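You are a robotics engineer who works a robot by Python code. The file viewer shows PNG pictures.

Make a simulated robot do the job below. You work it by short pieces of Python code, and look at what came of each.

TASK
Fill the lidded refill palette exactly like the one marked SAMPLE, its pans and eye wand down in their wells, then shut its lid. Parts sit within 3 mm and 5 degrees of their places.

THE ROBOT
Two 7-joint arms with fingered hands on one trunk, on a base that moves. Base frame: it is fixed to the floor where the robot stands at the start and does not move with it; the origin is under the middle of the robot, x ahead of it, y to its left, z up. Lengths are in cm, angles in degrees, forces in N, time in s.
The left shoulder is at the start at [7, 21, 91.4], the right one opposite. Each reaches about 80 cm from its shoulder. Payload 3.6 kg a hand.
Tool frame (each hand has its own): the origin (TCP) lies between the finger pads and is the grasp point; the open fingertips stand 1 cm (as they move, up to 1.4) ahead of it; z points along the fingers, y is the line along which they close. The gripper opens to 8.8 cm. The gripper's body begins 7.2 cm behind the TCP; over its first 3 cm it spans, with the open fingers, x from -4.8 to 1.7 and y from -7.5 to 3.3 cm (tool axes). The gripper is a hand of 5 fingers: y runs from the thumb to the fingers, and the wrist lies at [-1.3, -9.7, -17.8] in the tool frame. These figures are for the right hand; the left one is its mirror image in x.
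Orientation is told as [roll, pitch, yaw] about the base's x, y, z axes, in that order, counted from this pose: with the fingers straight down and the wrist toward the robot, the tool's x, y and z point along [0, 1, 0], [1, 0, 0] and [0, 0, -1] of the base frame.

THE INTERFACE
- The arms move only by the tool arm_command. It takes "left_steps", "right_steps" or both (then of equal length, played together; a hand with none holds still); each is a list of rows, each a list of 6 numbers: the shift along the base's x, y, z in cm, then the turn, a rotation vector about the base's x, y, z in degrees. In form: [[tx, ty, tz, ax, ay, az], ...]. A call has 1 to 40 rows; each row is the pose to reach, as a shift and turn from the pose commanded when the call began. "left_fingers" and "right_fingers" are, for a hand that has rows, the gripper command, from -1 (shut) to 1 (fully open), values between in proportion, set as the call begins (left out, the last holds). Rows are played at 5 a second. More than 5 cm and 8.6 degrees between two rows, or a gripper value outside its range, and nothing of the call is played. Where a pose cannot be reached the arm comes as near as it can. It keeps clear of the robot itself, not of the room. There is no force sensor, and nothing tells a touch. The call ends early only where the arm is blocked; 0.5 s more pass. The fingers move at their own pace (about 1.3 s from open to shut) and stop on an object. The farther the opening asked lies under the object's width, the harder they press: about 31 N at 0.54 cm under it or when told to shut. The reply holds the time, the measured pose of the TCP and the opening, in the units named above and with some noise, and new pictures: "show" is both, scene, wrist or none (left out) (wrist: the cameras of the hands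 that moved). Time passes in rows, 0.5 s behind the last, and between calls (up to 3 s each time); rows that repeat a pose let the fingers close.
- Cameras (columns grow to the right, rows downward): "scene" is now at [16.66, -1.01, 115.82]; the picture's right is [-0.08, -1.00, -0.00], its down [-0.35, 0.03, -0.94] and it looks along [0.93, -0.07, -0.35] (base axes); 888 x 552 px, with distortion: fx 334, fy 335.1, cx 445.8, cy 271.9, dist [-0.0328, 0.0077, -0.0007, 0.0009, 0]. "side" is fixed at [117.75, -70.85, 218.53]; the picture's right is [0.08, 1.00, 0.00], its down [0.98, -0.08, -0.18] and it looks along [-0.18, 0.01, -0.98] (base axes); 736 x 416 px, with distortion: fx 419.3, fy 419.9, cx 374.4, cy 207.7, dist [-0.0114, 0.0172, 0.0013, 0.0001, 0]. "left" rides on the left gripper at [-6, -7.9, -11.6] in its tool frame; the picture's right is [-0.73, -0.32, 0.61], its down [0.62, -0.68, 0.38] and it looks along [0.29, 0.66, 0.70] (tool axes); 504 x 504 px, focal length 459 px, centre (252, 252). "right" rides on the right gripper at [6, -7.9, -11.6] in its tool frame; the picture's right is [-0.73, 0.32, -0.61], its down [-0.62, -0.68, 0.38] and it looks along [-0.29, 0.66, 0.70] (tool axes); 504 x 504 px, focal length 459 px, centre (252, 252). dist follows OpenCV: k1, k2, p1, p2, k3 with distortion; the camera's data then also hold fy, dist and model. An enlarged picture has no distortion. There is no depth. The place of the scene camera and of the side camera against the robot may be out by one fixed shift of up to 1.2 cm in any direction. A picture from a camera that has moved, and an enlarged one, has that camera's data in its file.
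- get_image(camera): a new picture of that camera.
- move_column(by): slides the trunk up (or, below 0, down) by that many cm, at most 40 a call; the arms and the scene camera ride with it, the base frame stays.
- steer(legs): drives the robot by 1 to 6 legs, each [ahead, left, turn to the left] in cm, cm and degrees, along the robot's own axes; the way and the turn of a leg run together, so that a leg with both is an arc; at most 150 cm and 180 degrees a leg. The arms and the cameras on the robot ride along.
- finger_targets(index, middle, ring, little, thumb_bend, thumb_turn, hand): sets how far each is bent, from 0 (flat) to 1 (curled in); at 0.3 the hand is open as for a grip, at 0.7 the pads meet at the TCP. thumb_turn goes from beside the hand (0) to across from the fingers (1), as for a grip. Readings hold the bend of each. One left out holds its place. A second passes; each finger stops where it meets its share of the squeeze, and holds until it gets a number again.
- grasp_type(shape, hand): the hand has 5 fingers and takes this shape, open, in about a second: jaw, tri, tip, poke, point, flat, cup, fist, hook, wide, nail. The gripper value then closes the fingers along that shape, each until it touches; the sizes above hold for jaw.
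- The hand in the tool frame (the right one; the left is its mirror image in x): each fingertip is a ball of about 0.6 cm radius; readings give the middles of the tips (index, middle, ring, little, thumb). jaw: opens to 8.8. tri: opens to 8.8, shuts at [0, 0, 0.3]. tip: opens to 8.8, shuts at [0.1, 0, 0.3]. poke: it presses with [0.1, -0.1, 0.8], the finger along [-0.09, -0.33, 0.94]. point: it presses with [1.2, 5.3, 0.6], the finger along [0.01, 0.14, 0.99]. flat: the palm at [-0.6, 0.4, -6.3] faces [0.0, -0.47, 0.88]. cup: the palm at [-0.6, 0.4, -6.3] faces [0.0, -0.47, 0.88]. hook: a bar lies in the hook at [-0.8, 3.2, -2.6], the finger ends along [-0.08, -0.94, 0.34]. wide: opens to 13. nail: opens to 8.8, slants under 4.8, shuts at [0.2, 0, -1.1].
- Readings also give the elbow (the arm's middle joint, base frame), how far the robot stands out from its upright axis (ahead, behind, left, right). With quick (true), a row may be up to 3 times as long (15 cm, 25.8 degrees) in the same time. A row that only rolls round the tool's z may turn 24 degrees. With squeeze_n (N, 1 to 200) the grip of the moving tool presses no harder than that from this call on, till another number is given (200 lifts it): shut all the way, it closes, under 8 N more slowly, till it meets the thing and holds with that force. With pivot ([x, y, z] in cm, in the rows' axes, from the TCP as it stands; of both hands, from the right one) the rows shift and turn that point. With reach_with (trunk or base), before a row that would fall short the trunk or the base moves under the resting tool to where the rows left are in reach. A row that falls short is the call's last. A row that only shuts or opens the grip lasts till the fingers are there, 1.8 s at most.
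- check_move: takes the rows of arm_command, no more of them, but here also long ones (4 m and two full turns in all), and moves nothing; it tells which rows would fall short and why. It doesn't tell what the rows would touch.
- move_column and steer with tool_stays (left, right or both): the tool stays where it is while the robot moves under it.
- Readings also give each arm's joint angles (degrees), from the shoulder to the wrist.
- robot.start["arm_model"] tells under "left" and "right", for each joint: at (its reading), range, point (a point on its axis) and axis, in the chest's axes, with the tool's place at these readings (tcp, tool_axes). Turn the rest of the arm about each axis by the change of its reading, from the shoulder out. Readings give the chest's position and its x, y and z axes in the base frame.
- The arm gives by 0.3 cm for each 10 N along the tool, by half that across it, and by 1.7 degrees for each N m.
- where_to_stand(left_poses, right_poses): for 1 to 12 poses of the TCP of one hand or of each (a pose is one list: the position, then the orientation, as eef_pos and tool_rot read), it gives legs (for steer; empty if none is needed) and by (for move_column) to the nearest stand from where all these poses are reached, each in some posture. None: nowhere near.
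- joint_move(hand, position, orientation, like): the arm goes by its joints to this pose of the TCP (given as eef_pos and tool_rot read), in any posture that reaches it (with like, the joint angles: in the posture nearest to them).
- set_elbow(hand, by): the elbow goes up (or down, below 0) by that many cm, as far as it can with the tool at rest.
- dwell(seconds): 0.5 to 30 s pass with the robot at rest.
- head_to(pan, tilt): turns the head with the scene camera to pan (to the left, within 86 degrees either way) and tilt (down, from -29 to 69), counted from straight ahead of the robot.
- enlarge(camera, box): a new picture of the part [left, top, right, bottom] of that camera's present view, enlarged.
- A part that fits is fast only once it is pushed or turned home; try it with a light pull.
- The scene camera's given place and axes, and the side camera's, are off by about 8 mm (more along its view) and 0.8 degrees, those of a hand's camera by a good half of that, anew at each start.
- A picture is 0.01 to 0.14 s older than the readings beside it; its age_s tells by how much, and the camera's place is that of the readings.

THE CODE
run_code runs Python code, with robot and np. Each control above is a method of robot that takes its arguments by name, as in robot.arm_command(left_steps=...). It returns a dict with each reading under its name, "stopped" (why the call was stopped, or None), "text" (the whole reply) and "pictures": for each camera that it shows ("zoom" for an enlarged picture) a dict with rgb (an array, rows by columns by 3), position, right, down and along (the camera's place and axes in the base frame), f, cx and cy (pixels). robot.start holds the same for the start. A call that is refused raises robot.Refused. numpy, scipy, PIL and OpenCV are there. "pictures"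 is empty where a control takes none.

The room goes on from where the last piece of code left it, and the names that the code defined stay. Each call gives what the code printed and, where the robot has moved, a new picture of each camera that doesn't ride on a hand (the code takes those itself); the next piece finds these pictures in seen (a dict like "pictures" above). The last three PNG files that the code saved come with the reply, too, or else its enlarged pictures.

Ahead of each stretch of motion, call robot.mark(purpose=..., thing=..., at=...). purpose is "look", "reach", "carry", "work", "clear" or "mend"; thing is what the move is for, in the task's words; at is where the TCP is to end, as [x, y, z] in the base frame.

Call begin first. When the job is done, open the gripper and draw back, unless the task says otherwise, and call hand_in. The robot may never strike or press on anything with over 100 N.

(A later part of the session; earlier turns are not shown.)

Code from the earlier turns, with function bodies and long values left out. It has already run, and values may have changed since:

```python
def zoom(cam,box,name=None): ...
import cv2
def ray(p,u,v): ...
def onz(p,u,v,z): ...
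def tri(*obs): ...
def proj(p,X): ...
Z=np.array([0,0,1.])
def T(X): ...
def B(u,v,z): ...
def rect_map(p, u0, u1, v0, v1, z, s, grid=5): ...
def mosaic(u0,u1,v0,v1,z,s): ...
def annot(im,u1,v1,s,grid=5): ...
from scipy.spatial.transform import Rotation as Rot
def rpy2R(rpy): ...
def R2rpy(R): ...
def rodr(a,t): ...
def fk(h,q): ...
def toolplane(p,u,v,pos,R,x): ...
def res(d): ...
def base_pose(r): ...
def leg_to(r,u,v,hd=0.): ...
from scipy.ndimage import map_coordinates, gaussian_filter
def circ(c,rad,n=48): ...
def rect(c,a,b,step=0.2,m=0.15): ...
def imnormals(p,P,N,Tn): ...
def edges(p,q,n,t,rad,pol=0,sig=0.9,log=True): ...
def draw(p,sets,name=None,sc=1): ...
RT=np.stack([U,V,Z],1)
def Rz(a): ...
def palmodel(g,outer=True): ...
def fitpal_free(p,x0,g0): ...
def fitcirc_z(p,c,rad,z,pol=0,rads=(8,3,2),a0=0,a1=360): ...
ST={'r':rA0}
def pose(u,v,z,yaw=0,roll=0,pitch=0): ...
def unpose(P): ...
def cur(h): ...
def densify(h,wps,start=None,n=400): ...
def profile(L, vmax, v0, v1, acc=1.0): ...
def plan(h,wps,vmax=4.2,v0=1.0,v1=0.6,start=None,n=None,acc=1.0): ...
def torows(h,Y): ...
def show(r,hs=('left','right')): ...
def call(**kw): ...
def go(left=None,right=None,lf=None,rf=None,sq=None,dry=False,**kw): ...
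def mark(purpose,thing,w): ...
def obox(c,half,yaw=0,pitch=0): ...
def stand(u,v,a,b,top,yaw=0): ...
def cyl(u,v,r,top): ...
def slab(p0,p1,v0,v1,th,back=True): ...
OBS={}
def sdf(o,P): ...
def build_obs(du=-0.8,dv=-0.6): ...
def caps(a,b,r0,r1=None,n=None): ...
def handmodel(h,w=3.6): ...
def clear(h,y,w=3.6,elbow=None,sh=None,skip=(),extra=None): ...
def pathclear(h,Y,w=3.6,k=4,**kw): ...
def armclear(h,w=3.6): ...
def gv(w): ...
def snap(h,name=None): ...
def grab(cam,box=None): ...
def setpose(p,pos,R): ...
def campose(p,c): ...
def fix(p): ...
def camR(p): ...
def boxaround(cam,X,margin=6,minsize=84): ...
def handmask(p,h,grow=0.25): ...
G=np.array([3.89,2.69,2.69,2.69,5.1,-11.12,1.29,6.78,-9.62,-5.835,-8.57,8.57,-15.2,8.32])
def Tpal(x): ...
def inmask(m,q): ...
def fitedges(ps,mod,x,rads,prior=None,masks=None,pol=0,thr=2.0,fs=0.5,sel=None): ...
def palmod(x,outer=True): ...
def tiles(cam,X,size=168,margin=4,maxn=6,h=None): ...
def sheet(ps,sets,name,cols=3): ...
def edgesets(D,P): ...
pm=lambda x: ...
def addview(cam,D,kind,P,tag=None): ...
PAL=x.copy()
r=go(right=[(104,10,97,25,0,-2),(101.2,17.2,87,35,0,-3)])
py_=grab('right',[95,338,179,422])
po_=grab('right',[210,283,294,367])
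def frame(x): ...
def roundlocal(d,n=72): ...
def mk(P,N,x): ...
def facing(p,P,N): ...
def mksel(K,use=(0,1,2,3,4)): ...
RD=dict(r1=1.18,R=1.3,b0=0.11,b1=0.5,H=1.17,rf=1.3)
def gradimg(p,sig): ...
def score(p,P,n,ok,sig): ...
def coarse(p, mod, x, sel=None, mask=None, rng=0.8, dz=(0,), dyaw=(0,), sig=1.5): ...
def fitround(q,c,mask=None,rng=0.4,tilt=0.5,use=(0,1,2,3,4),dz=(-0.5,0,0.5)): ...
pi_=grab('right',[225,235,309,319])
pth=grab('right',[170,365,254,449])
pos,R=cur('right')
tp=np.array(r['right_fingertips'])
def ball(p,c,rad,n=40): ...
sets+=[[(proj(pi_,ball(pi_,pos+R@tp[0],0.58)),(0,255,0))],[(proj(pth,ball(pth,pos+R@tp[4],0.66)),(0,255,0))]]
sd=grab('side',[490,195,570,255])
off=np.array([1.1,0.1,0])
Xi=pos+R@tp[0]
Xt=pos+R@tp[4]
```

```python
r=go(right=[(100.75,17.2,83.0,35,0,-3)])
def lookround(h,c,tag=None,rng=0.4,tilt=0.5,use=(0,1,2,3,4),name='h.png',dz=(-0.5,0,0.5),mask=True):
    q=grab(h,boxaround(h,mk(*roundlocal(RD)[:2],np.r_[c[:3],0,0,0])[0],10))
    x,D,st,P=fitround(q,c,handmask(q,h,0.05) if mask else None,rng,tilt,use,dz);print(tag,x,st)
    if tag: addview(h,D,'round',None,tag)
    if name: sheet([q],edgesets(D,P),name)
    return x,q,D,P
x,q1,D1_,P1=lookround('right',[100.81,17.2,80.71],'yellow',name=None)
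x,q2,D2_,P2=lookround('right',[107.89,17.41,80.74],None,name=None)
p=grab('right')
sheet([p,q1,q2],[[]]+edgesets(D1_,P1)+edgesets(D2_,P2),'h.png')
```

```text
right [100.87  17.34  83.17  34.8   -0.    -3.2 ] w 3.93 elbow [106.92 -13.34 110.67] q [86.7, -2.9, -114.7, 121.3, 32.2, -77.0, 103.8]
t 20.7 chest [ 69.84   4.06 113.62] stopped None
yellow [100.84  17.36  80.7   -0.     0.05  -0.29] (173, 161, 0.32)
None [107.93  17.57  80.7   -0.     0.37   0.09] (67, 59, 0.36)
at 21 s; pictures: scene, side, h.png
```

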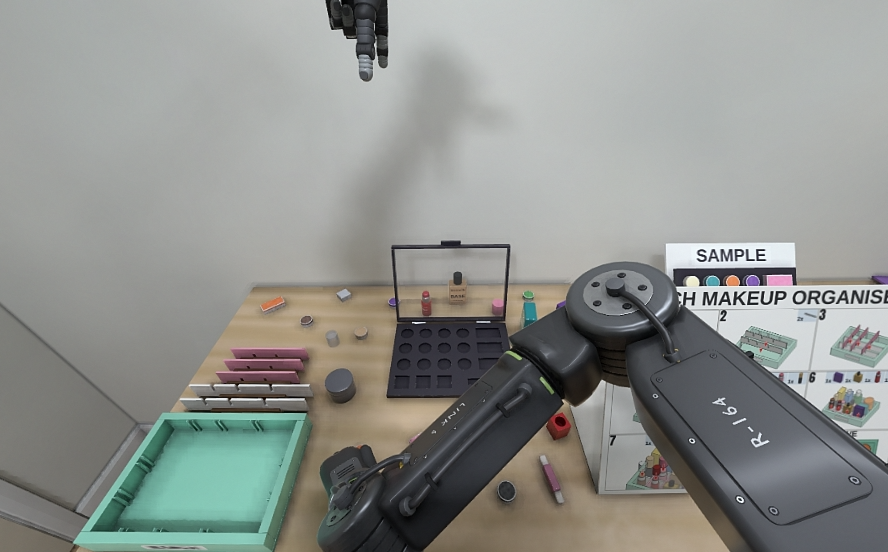

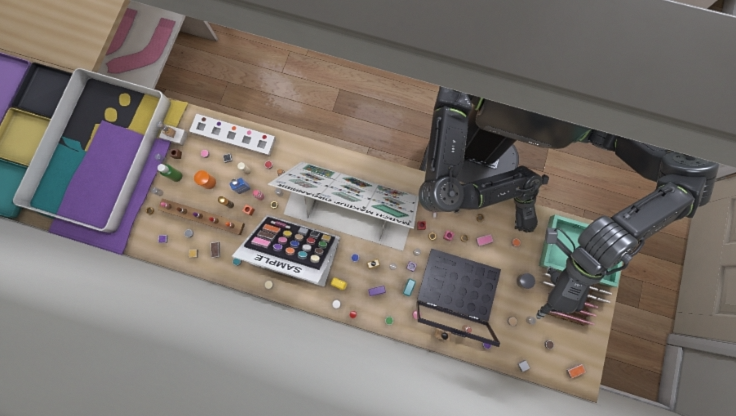

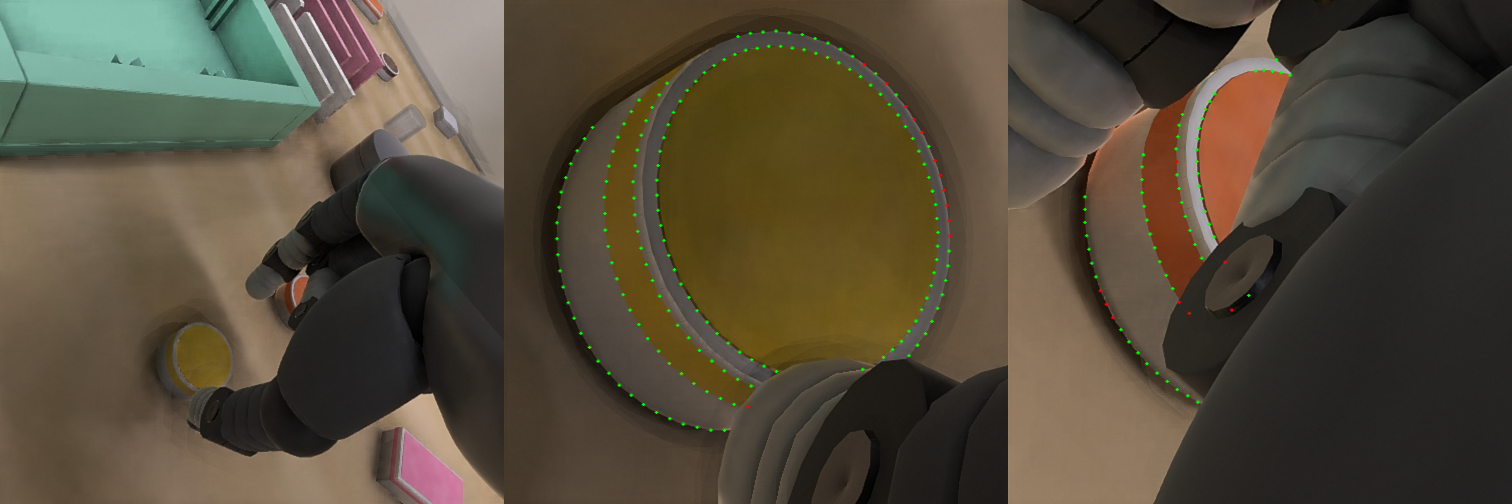

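```python
r=go(right=[(100.70,17.35,80.9,34.8,0,-3.2)])
x,q1,D1_,P1=lookround('right',[100.84,17.36,80.7],'yellow',name=None)
p=grab('right');q2=grab('right',[160,240,340,420])
sheet([p,q1,q2],[[]]+edgesets(D1_,P1)+[[]],'h.png')
def intool(h,x):
    pos,R=cur(h);o,Ro=frame(x);return R.T@(o-pos),R.T@Ro[:,2]
print(intool('right',x),r['right_fingertips'])
```

```text
right [100.5   17.36  81.04  35.3   -0.    -2.9 ] w 3.96 elbow [106.26 -14.46 106.62] q [80.1, -1.1, -113.6, 119.7, 28.2, -78.3, 99.1]
t 22.0 chest [ 69.65   3.94 113.37] stopped None
yellow [100.84  17.3   80.9   -0.    -0.1   -0.2 ] (146, 131, 0.29)
(array([-0.25,  0.23,  0.15]), array([ 0.  ,  0.05, -1.  ])) [[-0.02, 2.55, 0.42], [-0.69, -0.23, -4.03], [-2.07, -0.57, -4.62], [-3.1, -0.7, -5.18], [-0.03, -2.66, 0.22]]
at 22 s; pictures: scene, side, h.png
```

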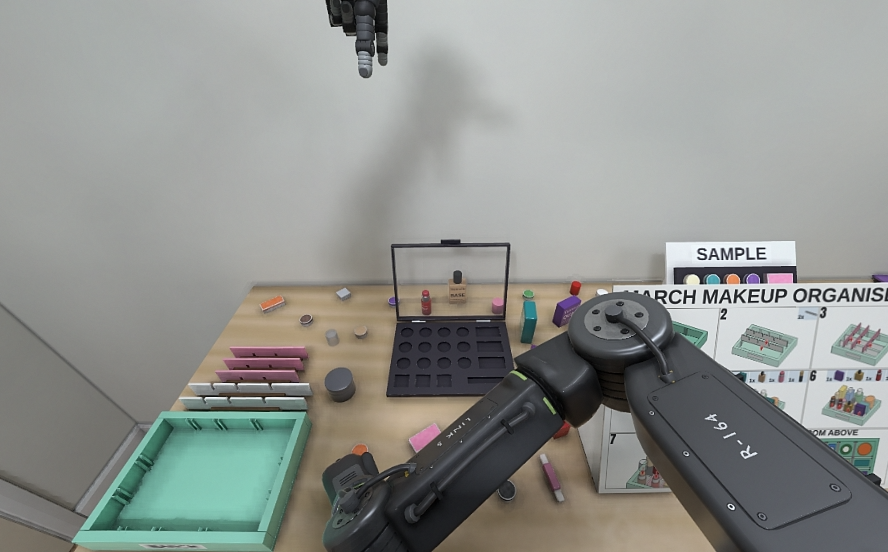

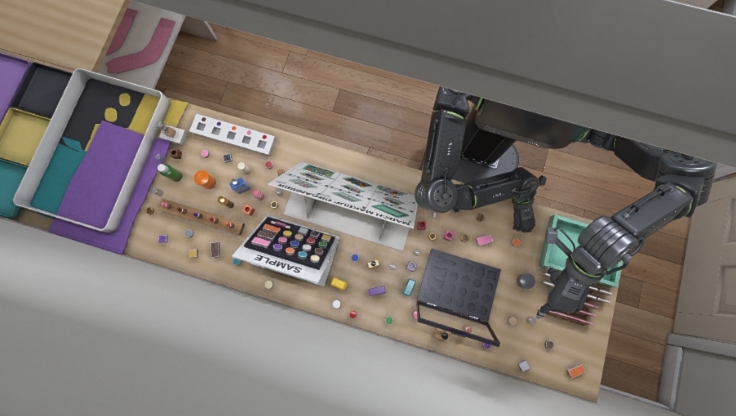

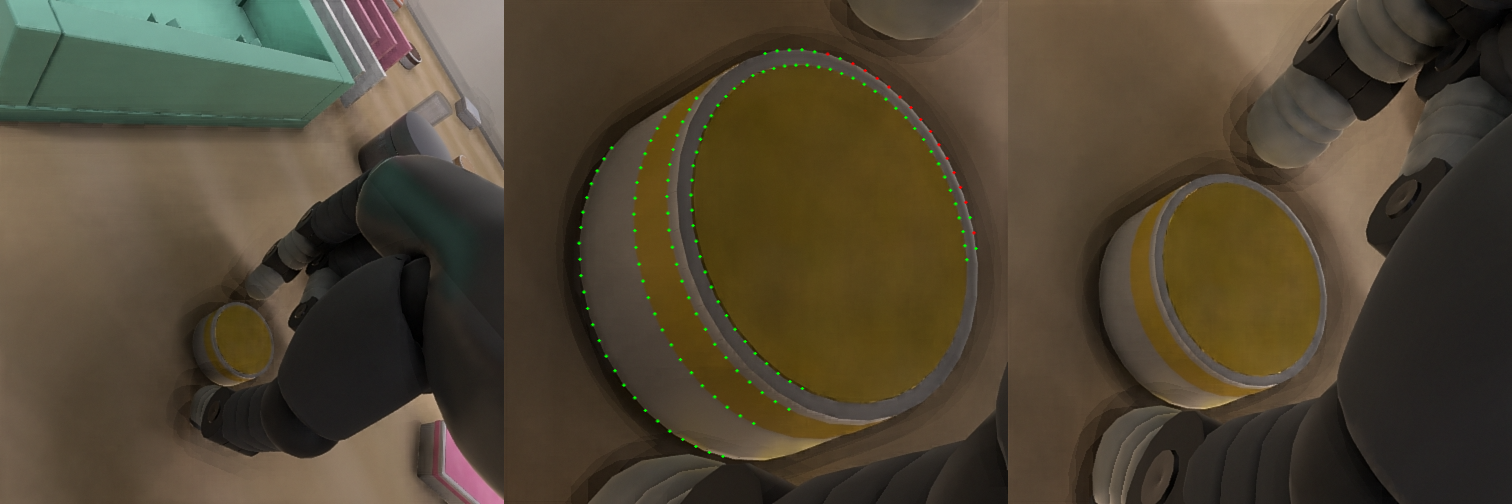

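```python
def grip(h,val,sq=None,n=1):
    a={h+'_steps':[[0]*6]*n,h+'_fingers':val}
    if sq is not None:a['squeeze_n']=sq
    r=call(**a);print('t',r['time_s'],'w',r[h+'_width'],'tips',r[h+'_fingertips'][0],r[h+'_fingertips'][4],unpose(cur(h)));return r
r=grip('right',-1,4)
x,q1,D1_,P1=lookround('right',[100.84,17.3,80.85],None,name=None)
p=grab('right');q2=grab('right',[160,240,340,420])
sheet([p,q1,q2],[[]]+edgesets(D1_,P1)+[[]],'h.png')
print(intool('right',x))
```

```text
t 23.7 w 2.1 tips [0.11, 0.99, 0.32] [-0.16, -2.55, 0.28] [100.43  17.31  81.06  35.4    0.    -2.7 ]
None [100.55  16.89  80.61  -0.     1.31  -0.37] (89, 82, 0.26)
(array([-0.41, -0.16,  0.44]), array([-0.01,  0.03, -1.  ]))
at 24 s; pictures: scene, side, h.png
```

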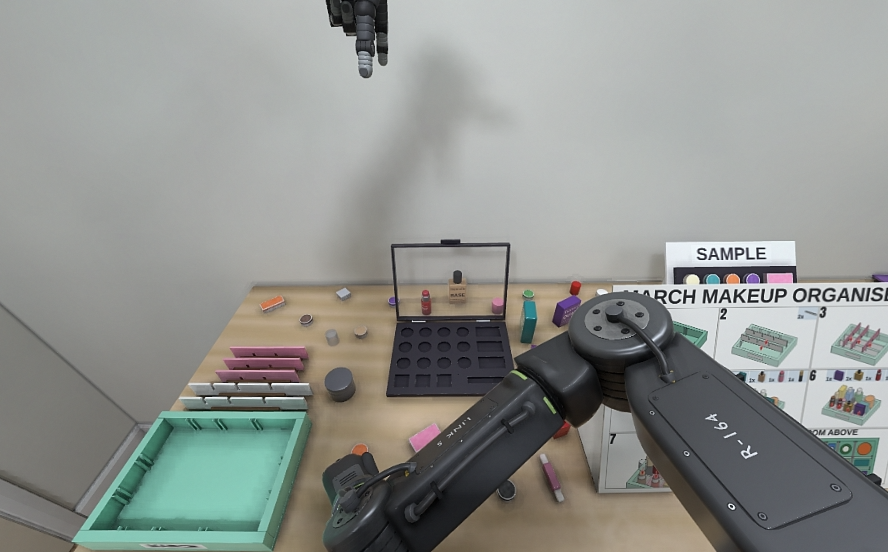

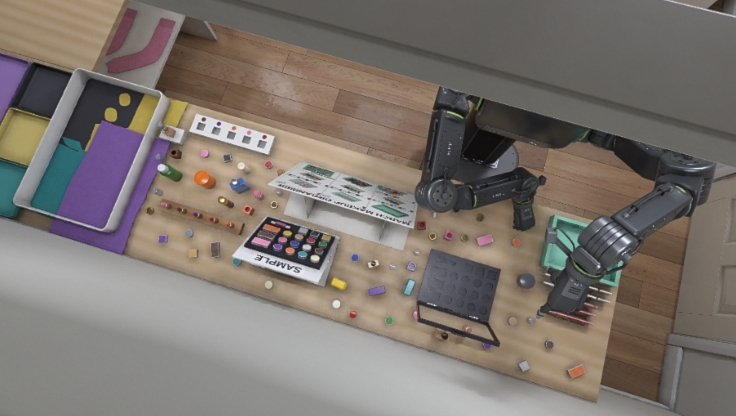

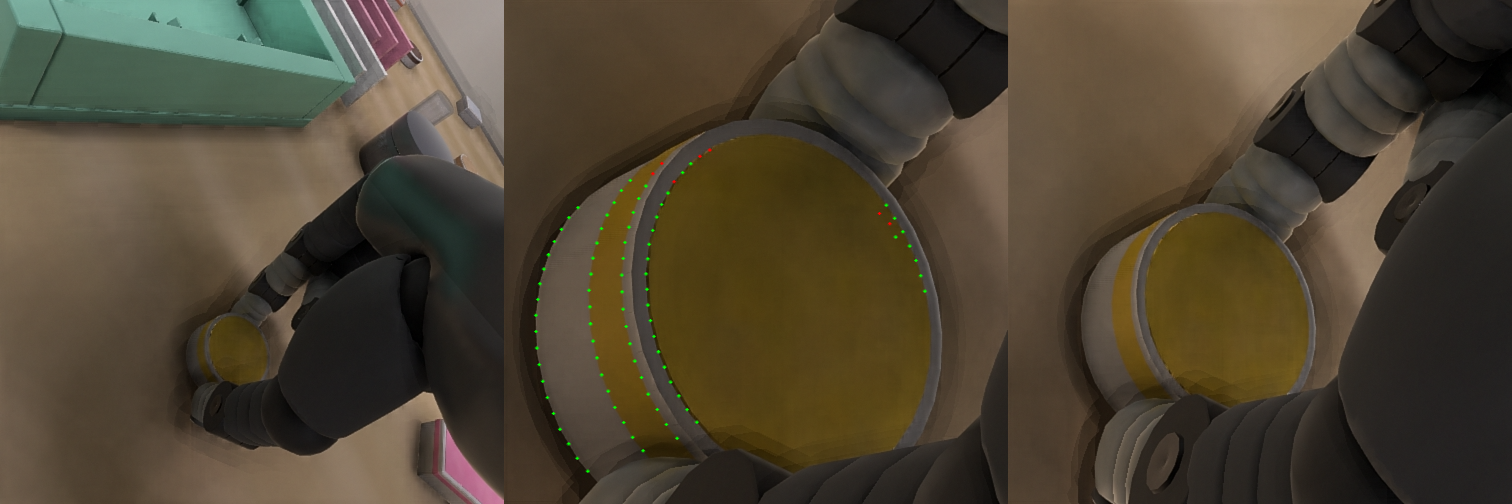

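```python
def polymask(q,poly,f0=459,c0=251.5):
    # polygon in full hand-camera pixels -> mask in this (zoomed) picture
    a=(np.array(poly,float)-c0)/f0*q['f']+[q['cx'],q['cy']];m=np.zeros(q['rgb'].shape[:2],np.uint8);cv2.fillPoly(m,[np.round(a).astype(np.int32)],1);return m
thumbR=[(186,400),(192,380),(230,379),(272,372),(280,345),(300,315),(504,150),(504,504),(186,504)]
q1=grab('right',[178,300,278,400])
x,D,st,P=fitround(q1,[100.4,16.95,80.85],polymask(q1,thumbR),0.4,2.0,dz=(-0.4,-0.2,0,0.2,0.4));print(x,st,intool('right',x))
pos,R=cur('right');tp=np.array(r['right_fingertips'])
sheet([q1,q2],edgesets(D,P)+[[(proj(q2,ball(q2,pos+R@tp[0],0.58)),(0,255,0)),(proj(q2,ball(q2,pos+R@tp[4],0.66)),(0,255,255))]],'h.png')
print(r['right_bend'])
```

```text
[100.37  16.89  80.88  -0.     1.31  -1.46] (137, 121, 0.34) (array([-0.3 , -0.31,  0.17]), array([-0.  ,  0.01, -1.  ]))
[0.66, 0.96, 0.97, 0.98, 0.55, 1.0]
at 24 s; pictures: h.png
```

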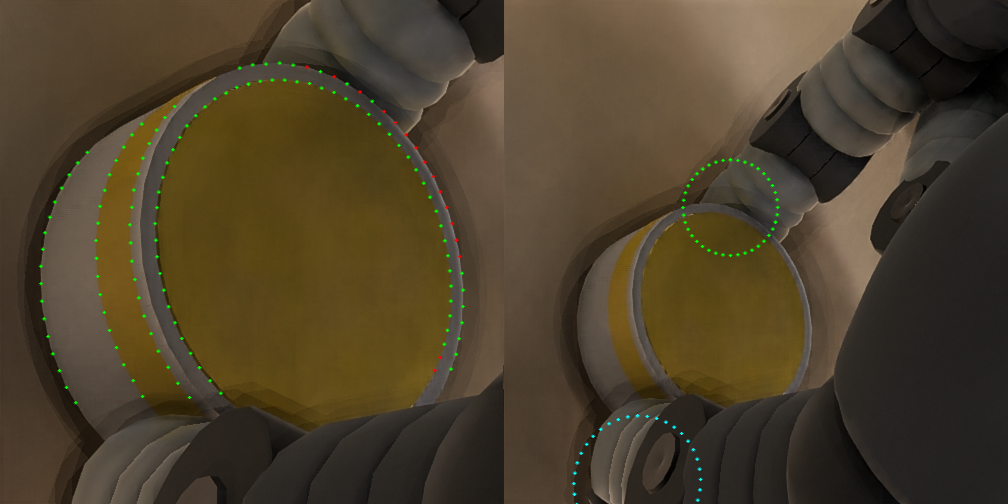

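```python
mark('carry','yellow round pan',(124.7,0.6,81))
y=unpose(cur('right'))
r=go(right=[(y[0],y[1],84.5,*y[3:])],v0=0.5,v1=1.0,acc=0.4)
print(r['right_fingertips'],r['right_bend'])
def held_round(h,c_tool,name='h.png',rng=0.3,dz=(-0.3,0,0.3),poly=None):
    pos,R=cur(h);c=T(pos+R@np.array(c_tool))
    q=grab(h,boxaround(h,mk(*roundlocal(RD)[:2],np.r_[c,0,0,0])[0],8))
    m=polymask(q,poly or (thumbR if h=='right' else [(503-a,b) for a,b in thumbR]))
    x,D,st,P=fitround(q,c,m,rng,5.0,dz=dz);t=intool(h,x);print('held',x,st,'tool',t[0])
    return x,t,q,edgesets(D,P)[0]
x,t,q1,s1_=held_round('right',[-0.3,-0.31,0.17])
q2=grab('right',[160,240,340,420]);pos,R=cur('right');tp=np.array(r['right_fingertips'])
sheet([q1,q2],[s1_,[(proj(q2,ball(q2,pos+R@tp[0],0.58)),(0,255,0)),(proj(q2,ball(q2,pos+R@tp[4],0.66)),(0,255,255))]],'h.png')
```

```text
right [100.55  17.24  84.27  35.3   -0.1   -3.2 ] w 1.88 elbow [106.61 -13.68 110.56] q [86.2, -1.8, -111.9, 122.7, 33.3, -78.7, 101.4]
t 25.1 chest [ 69.83   4.13 113.47] stopped None
[[0.0, 1.14, 0.49], [-0.73, -0.38, -4.7], [-2.12, -0.53, -5.23], [-3.11, -0.59, -5.7], [0.01, -2.31, 0.26]] [0.64, 0.98, 0.99, 1.0, 0.55, 1.0]
held [100.37  17.14  84.24   0.    -2.38   0.  ] (106, 76, 0.66) tool [ 0.02 -0.2   0.02]
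at 25 s; pictures: scene, side, h.png
```

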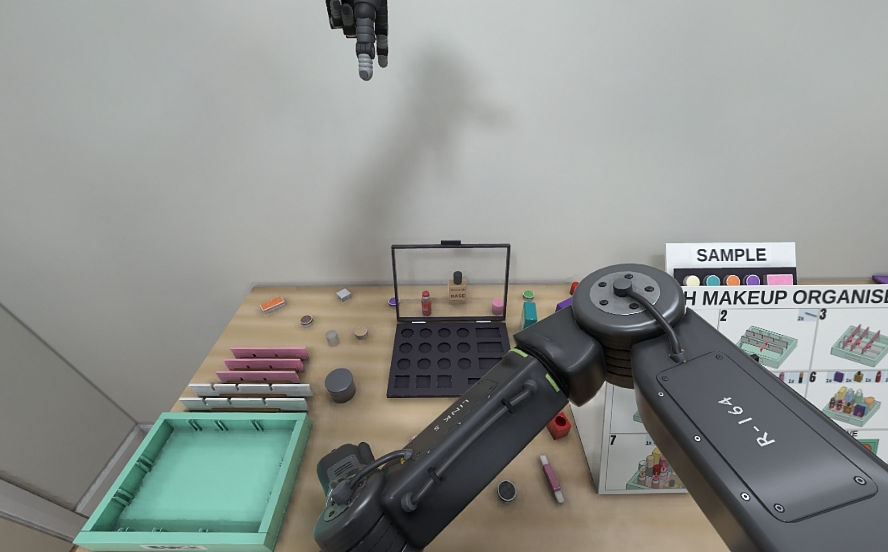

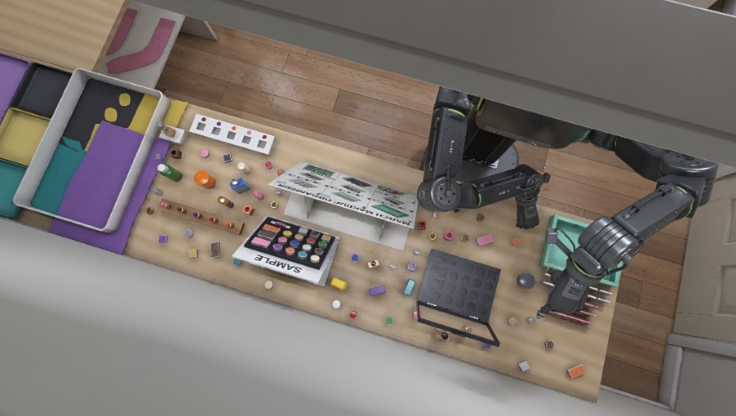

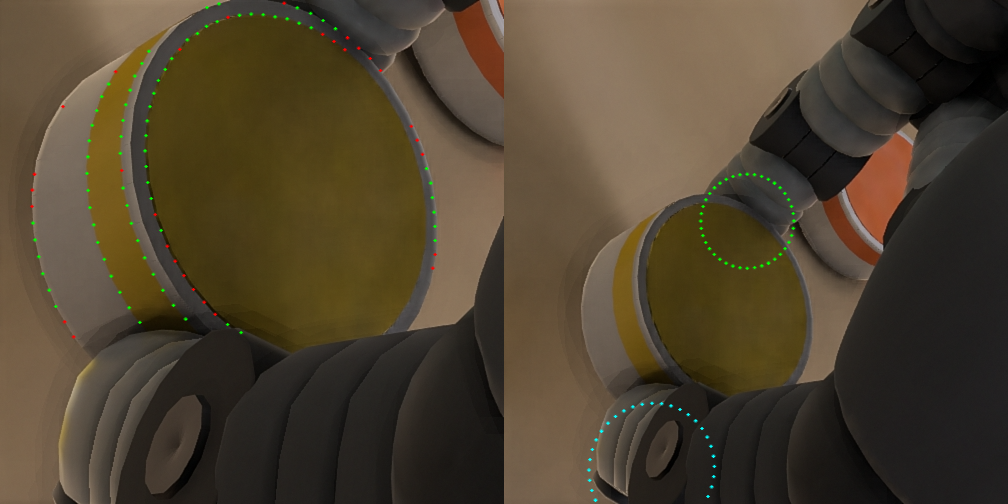

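```python
def fitheld(q,x0,mod,sel,mask,rng=0.3,tilts=(-8,0,8),yawprior=10,rads=(6,4,3,2),dz=(-0.3,0,0.3)):
    best=None
    for a in tilts:
        for b in tilts:
            xs=np.array(x0,float);xs[4]+=a;xs[5]+=b
            x=coarse(q,mod,xs,sel,mask,rng,dz,sig=2.5)
            try: x,D,st=fitedges([q],mod,x,rads,sel=sel,thr=1,prior=lambda x:np.r_[(x[3]-x0[3])*yawprior,x[4:]/10],masks=[mask])
            except Exception as ex: continue
            sc_=st[1]-20*st[2]
            if best is None or sc_>best[0]:best=(sc_,x,D,st)
    return best[1:]
def held_round(h,c_tool,rng=0.3,poly=None,tilts=(-8,0,8),t0=(0,0),use=(0,1,2,3,4)):
    pos,R=cur(h);c=T(pos+R@np.array(c_tool));P,N,K=roundlocal(RD);mod=lambda x:mk(P,N,x)
    q=grab(h,boxaround(h,mod(np.r_[c,0,0,0])[0],12))
    m=polymask(q,poly or (thumbR if h=='right' else [(503-a,b) for a,b in thumbR]))
    x,D,st=fitheld(q,np.r_[c,0,t0],mod,mksel(K,use),m,rng,tilts);t=intool(h,x);print('held',x,st,'tool',t[0],t[1])
    return x,t,q,edgesets(D,mod(x)[0])[0]
import time;t0=time.time()
thumbR=[(186,400),(192,376),(230,373),(272,370),(280,345),(300,315),(504,150),(504,504),(186,504)]
x,t,q1,s1_=held_round('right',[-0.2,-0.15,0.1]);print(time.time()-t0)
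sheet([q1],[s1_],'h.png')
```

```text
held [100.53  17.16  84.02  -0.    -0.23   0.16] (133, 122, 0.3) tool [-0.06 -0.07  0.24] [-0.    0.06 -1.  ]
6.5225183963775635
at 25 s; pictures: h.png
```

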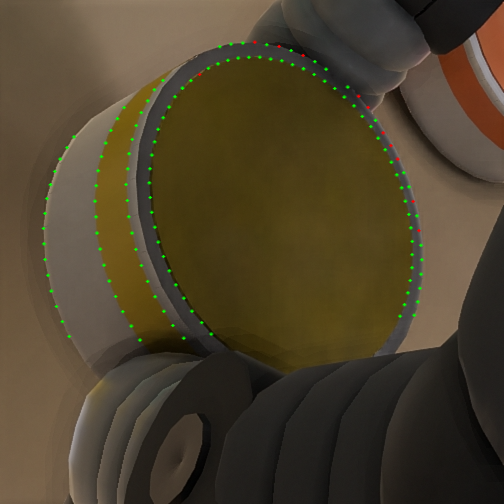

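```python
pit=G[0]
WELL={}
for i,row in ((1,['green','red','tan','yellow']),(2,['brown','white','blue','pink']),(3,['cream','teal','orange','purple'])):
    for j,n in enumerate(row): WELL[n]=np.array([(i-1.5)*pit,(1.5-j)*pit,0])
for j,n in enumerate(['goldsq','blacksq','silversq']): WELL[n]=np.array([-1.5*pit,(1.5-j)*pit,0])
for i,n in ((1,'orangerect'),(2,'brownrect'),(3,'pinkrect')): WELL[n]=np.array([(i-1.5)*pit,G[5],0])
WELL['wand']=np.array([G[9],G[8],0])
def wellpos(n,x=None): o,R=Tpal(PAL if x is None else x);return T(o+R@WELL[n])
def tcp_for(c,c_tool,yaw,roll=0,pitch=0):
    R=pose(0,0,0,yaw,roll,pitch)[1];return tuple(np.r_[np.array(c[:3])-T(R@np.array(c_tool)),yaw,roll,pitch])
CT=t[0].copy()
tg=tcp_for(wellpos('yellow')+[0,0,1.17+1.8],CT,20,0,-3.2);print(np.array(tg))
W=[(108,12,89,30,0,-3.2),(121,2.5,88,22,0,-3.2),tg]
Y=go(right=W,dry=True);pathclear('right',Y['right'],2.4)
r=go(right=W);armclear('right',2.4)
p=grab('right');m=handmask(p,'right');draw(p,[(proj(p,pm(PAL)[0]),(255,0,0))],'h.png',2)
```

```text
[124.76   0.68  84.09  20.     0.    -3.2 ]
12 rows; every row is in reach
right clearance [(2.56, 'palette', 'index', 11), (4.56, 'table', 'index', 11), (7.42, 'ring2', 'tips', 6), (7.54, 'tray', 'index', 0)]
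right [124.99   0.64  84.02  20.1   -0.3   -3.3 ] w 1.88 elbow [104.89 -28.64 113.39] q [92.6, 26.3, -115.2, 100.8, 43.5, -49.0, 78.4]
t 27.9 chest [ 69.84   4.03 113.34] stopped None
right now [(2.11, 'card', 'fore'), (2.49, 'palette', 'index'), (4.49, 'table', 'index'), (7.91, 'fin0', 'fore')]
at 28 s; pictures: scene, side, h.png
```

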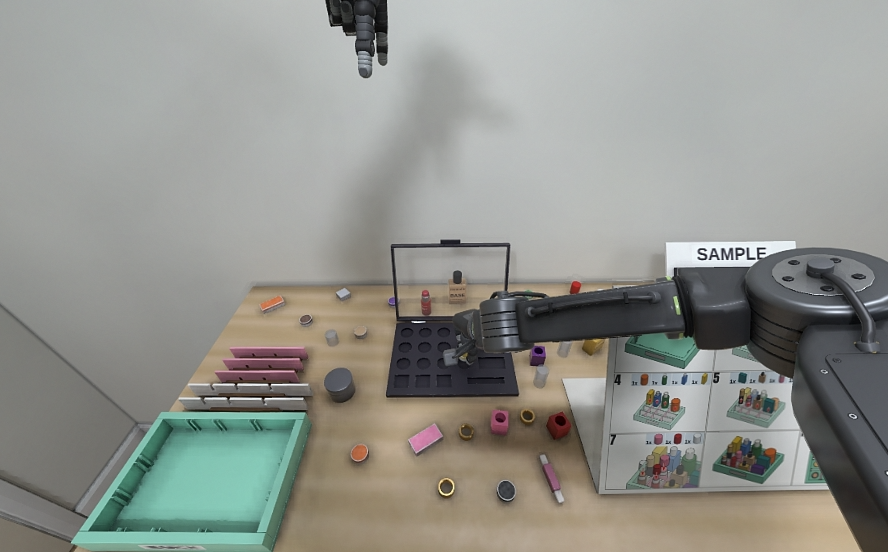

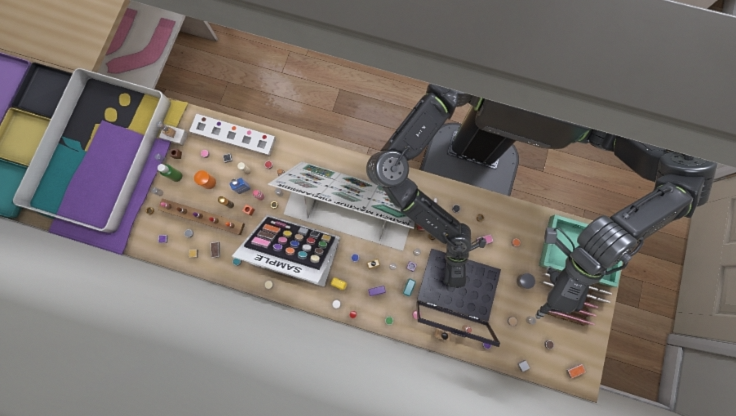

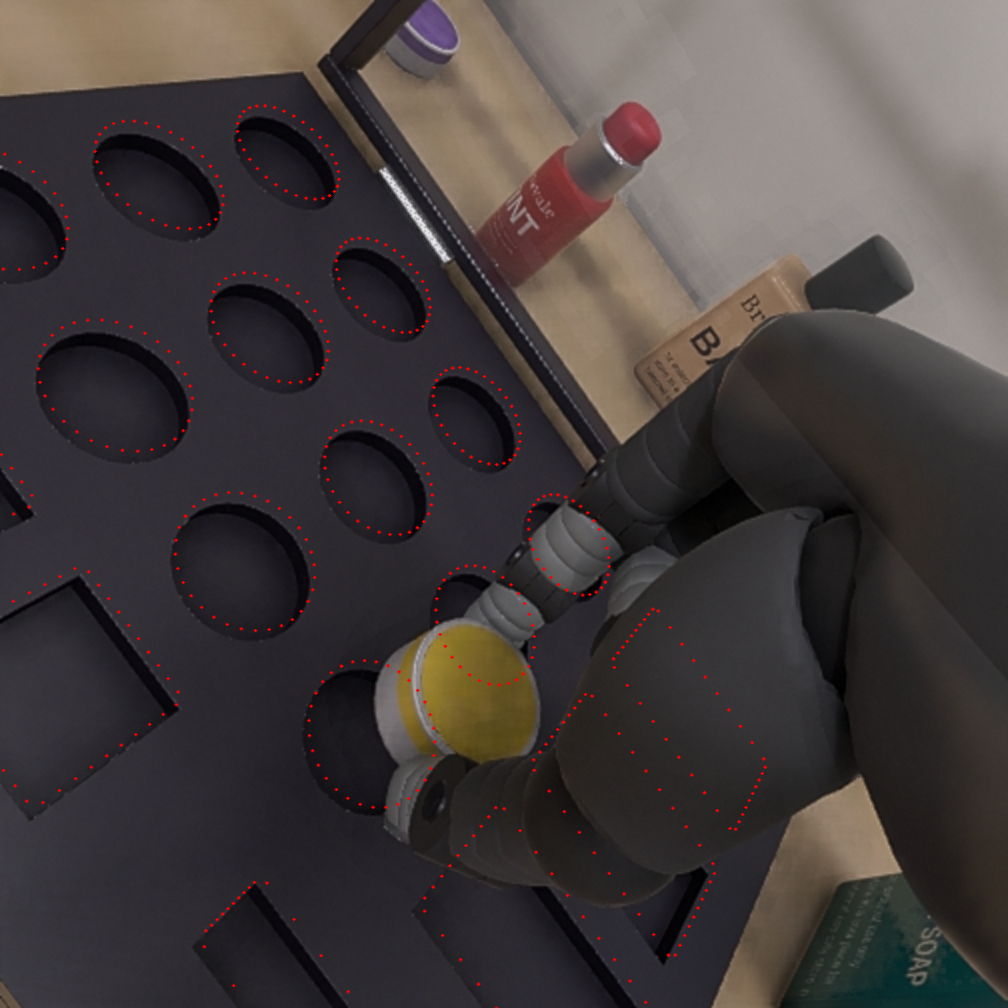

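```python
def armpts(h,q=None,r=None):
    r=r or ST['r'];c=np.array(r['chest position']);A=Rot.from_matrix(np.array(r['chest axes']).T).as_matrix()
    p,R,pts,axs=fk(h,r[h+'_joint angles'] if q is None else q);return T(pts@A.T+c),T(axs@A.T)
def armspheres(pts,axs):
    fs=pts[5]+(pts[4]-pts[5])*1.1
    return {'fore':caps(pts[5],fs,3.6,3.8,10),'elbow':caps(pts[3]-1.5*axs[3],pts[3]+1.5*axs[3],5.2,5.2,2),'upper':caps(pts[1],pts[1]+(pts[2]-pts[1])*3,4.6,4.4,10)}
def armclear(h,w=3.6):
    Gs=armspheres(*armpts(h));out=[]
    for k,A in Gs.items():
        for n,o in OBS.items(): out.append((round(float((sdf(o,A[:,:3])-A[:,3]).min()),1),n,k))
    print(h,'arm',sorted(out)[:2],'hand',clear(h,unpose(cur(h)),w)[:3])
armclear('right',2.4)
FILLED=[]
def partmask(p,P,grow=0.15):
    q=proj(p,P);m=np.zeros(p['rgb'].shape[:2],np.uint8)
    if np.abs(q).max()<2e4:
        cv2.fillConvexPoly(m,cv2.convexHull(np.round(q).astype(np.int32)),1)
        k=max(1,int(grow/np.linalg.norm(P.mean(0)-p['position'])*p['f']));m=cv2.dilate(m,np.ones((2*k+1,2*k+1),np.uint8))
    return m
def shape_of(n): return 'wand' if n=='wand' else 'rect' if n.endswith('rect') else 'sq' if n.endswith('sq') else 'round'
def hull(n,x,H=1.2):
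    s=shape_of(n)
    P=circ([0,0,0],1.32,24)[0] if s=='round' else rect([0,0,0],*{'sq':(2.6,2.6),'rect':(2.6,5.0),'wand':(1.2,6.7)}[s],m=0)[0]
    P=np.vstack([P,P-[0,0,H]]);o,R=frame(x);return P@R.T+o
def lookpal(h,heldP=None,x0=None,size=168,store=True,maxn=5,rng=0.5):
    x0=PAL if x0 is None else x0
    def masks(q,x):
        m=handmask(q,h,0.2)
        if heldP is not None: m|=partmask(q,heldP)
        for n in FILLED: m|=partmask(q,hull(n,np.r_[wellpos(n,x)+[0,0,0.75],x[3:]],0.8),0.12)
        return m
    p=grab(h);m=masks(p,x0)
    x=coarse(p,pm,x0,None,m,rng,(0,),sig=1.2)
    x,D,st=fitedges([p],pm,x,(4,3,2),masks=[masks(p,x)],prior=lambda x:np.r_[x[4:]/0.5],thr=1.5)
    P=pm(x)[0];P=P[~inmask(masks(p,x),proj(p,P))]
    ps=tiles(h,P,size,maxn=maxn)
    x,D,st=fitedges(ps,pm,x,(3,2),masks=[masks(q,x) for q in ps],prior=lambda x:np.r_[x[4:]/1.0],thr=1.5)
    print('palette',x,st)
    if store: addview(h,D,'pal',None)
    return x,ps,edgesets(D,pm(x)[0])
xh,t,q1,s1_=held_round('right',CT,tilts=(0,))
xp,ps,sets=lookpal('right',hull('yellow',xh))
sheet([q1]+ps,[s1_]+sets,'h.png')
```

```text
right arm [(1.7, 'card', 'fore'), (7.8, 'fin0', 'fore')] hand [(2.49, 'palette', 'index'), (4.49, 'table', 'index'), (8.07, 'tealbox', 'curled')]
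held [124.85   0.4   83.73   0.    -0.74   0.  ] (134, 125, 0.3) tool [-0.17 -0.23  0.28] [ 0.01  0.06 -1.  ]
palette [126.63   6.36  80.57   0.32   0.07  -0.09] (491, 476, 0.22)
at 28 s; pictures: h.png
```

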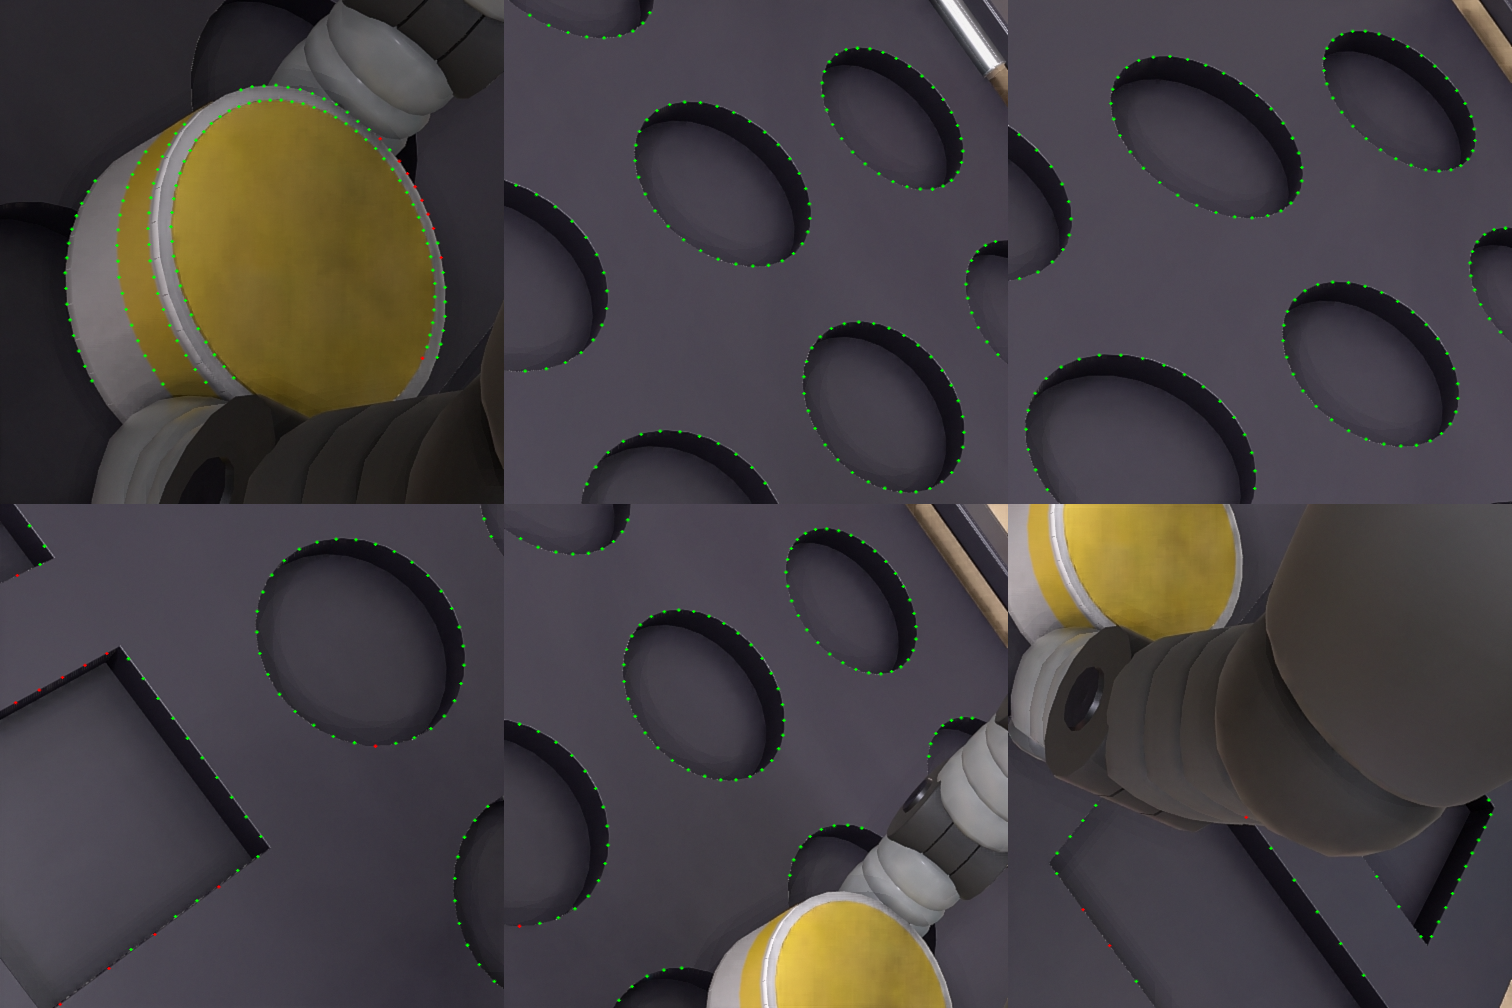

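```python
PAL=xp.copy();PAL[4:]=0
mark('carry','yellow round pan',(124.7,0.6,81))
r=robot.set_elbow(hand='right',by=10);ST['r']=r;show(r,['right']);armclear('right',2.4)
HB=1.17
def rel(n,xh,xp):
    o,R=Tpal(xp);oh,Rh=frame(xh);b=oh-Rh[:,2]*HB
    return R.T@(b-o)-WELL[n]
def measure(h,n,name='h.png',tilts=(0,),maxn=4):
    global CT,PAL,XH,XP
    XH,t,q1,s1_=held_round(h,CT,tilts=tilts);CT=t[0].copy()
    XP,ps,sets=lookpal(h,hull(n,XH),maxn=maxn);PAL=np.r_[XP[:4],0,0]
    e=rel(n,XH,XP);print('foot minus well',np.round(e,3).tolist())
    p=grab(h);sheet([p,q1]+ps,[[],s1_]+sets,name);return e
e=measure('right','yellow')
```

```text
right [124.99   0.64  84.04  19.8   -0.3   -3.3 ] w 1.88 elbow [104.93 -20.49 123.42] q [113.6, 9.0, -145.4, 100.8, 39.7, -30.0, 111.3]
t 29.3 chest [ 69.84   4.04 113.36] stopped None
right arm [(5.6, 'card', 'fore'), (14.4, 'pinkcube', 'fore')] hand [(2.51, 'palette', 'index'), (4.51, 'table', 'index'), (8.07, 'tealbox', 'curled')]
held [124.85   0.42  83.74   0.    -0.56  -0.13] (135, 121, 0.33) tool [-0.15 -0.22  0.29] [ 0.    0.06 -1.  ]
palette [126.61   6.34  80.58   0.33   0.07  -0.05] (466, 451, 0.22)
foot minus well [0.154, -0.085, 1.993]
at 29 s; pictures: scene, side, h.png
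```

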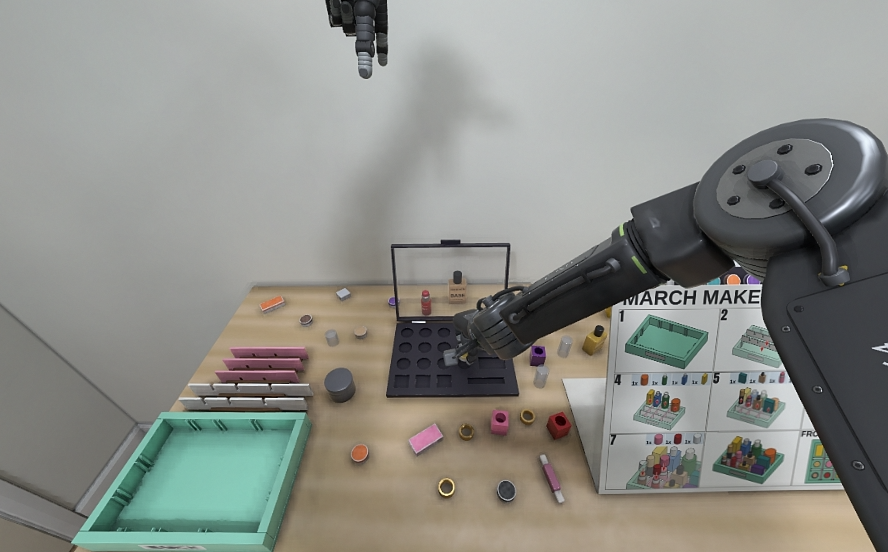

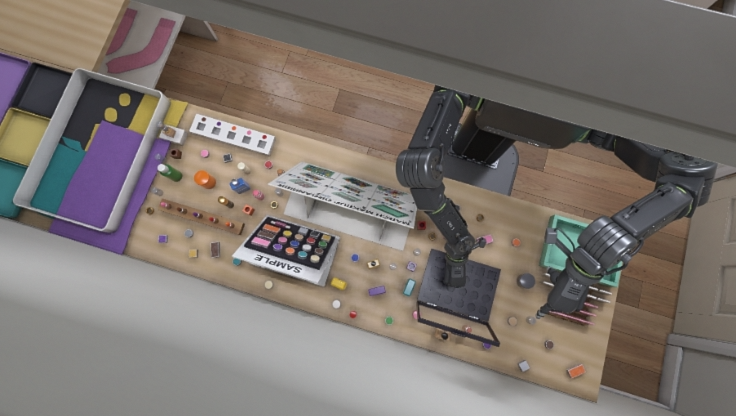

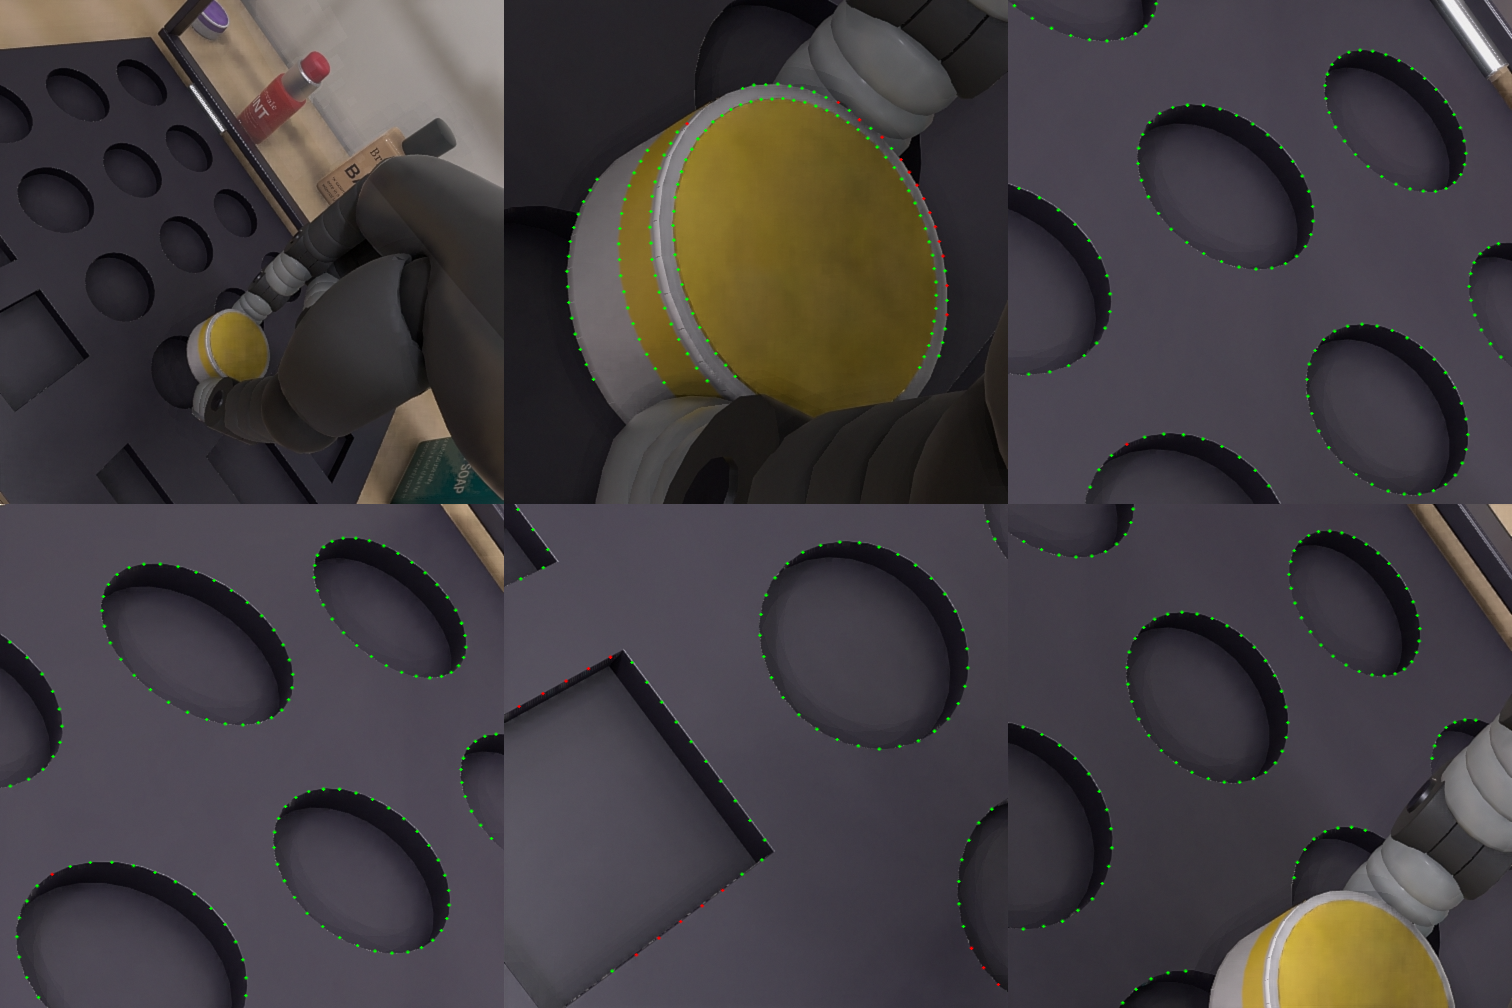

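```python
def nudge(h,d,rot=(0,0,0),n=None,f=None,sq=None,quiet=False):
    # d, rot in table axes, from the commanded pose
    d=np.array(d,float);L=np.linalg.norm(d);n=n or int(np.clip(np.ceil(L/0.7),1,8))
    s=np.arange(1,n+1)/n;s=1-(1-s)**1.5
    rows=[np.r_[RT@d*k,RT@np.array(rot,float)*k].round(3).tolist() for k in s]
    a={h+'_steps':rows}
    if f is not None:a[h+'_fingers']=f
    if sq is not None:a['squeeze_n']=sq
    b=unpose(cur(h));r=call(**a);y=unpose(cur(h));print('t',r['time_s'],h,y,'moved',(y-b)[:3],'asked',d,'w',r[h+'_width']);return r
r=nudge('right',[-e[0],-e[1],0.3-e[2]])
e=measure('right','yellow',maxn=4)
```

```text
t 30.5 right [124.78   0.75  82.34  20.    -0.3   -3.2 ] moved [-0.21  0.11 -1.7 ] asked [-0.15  0.09 -1.69] w 1.88
held [124.5    0.6   82.04   0.    -0.62   0.05] (134, 119, 0.3) tool [-0.04 -0.33  0.28] [ 0.    0.06 -1.  ]
palette [126.46   6.39  80.58   0.24   0.14   0.03] (424, 410, 0.25)
foot minus well [-0.044, 0.05, 0.303]
at 30 s; pictures: scene, side, h.png
```

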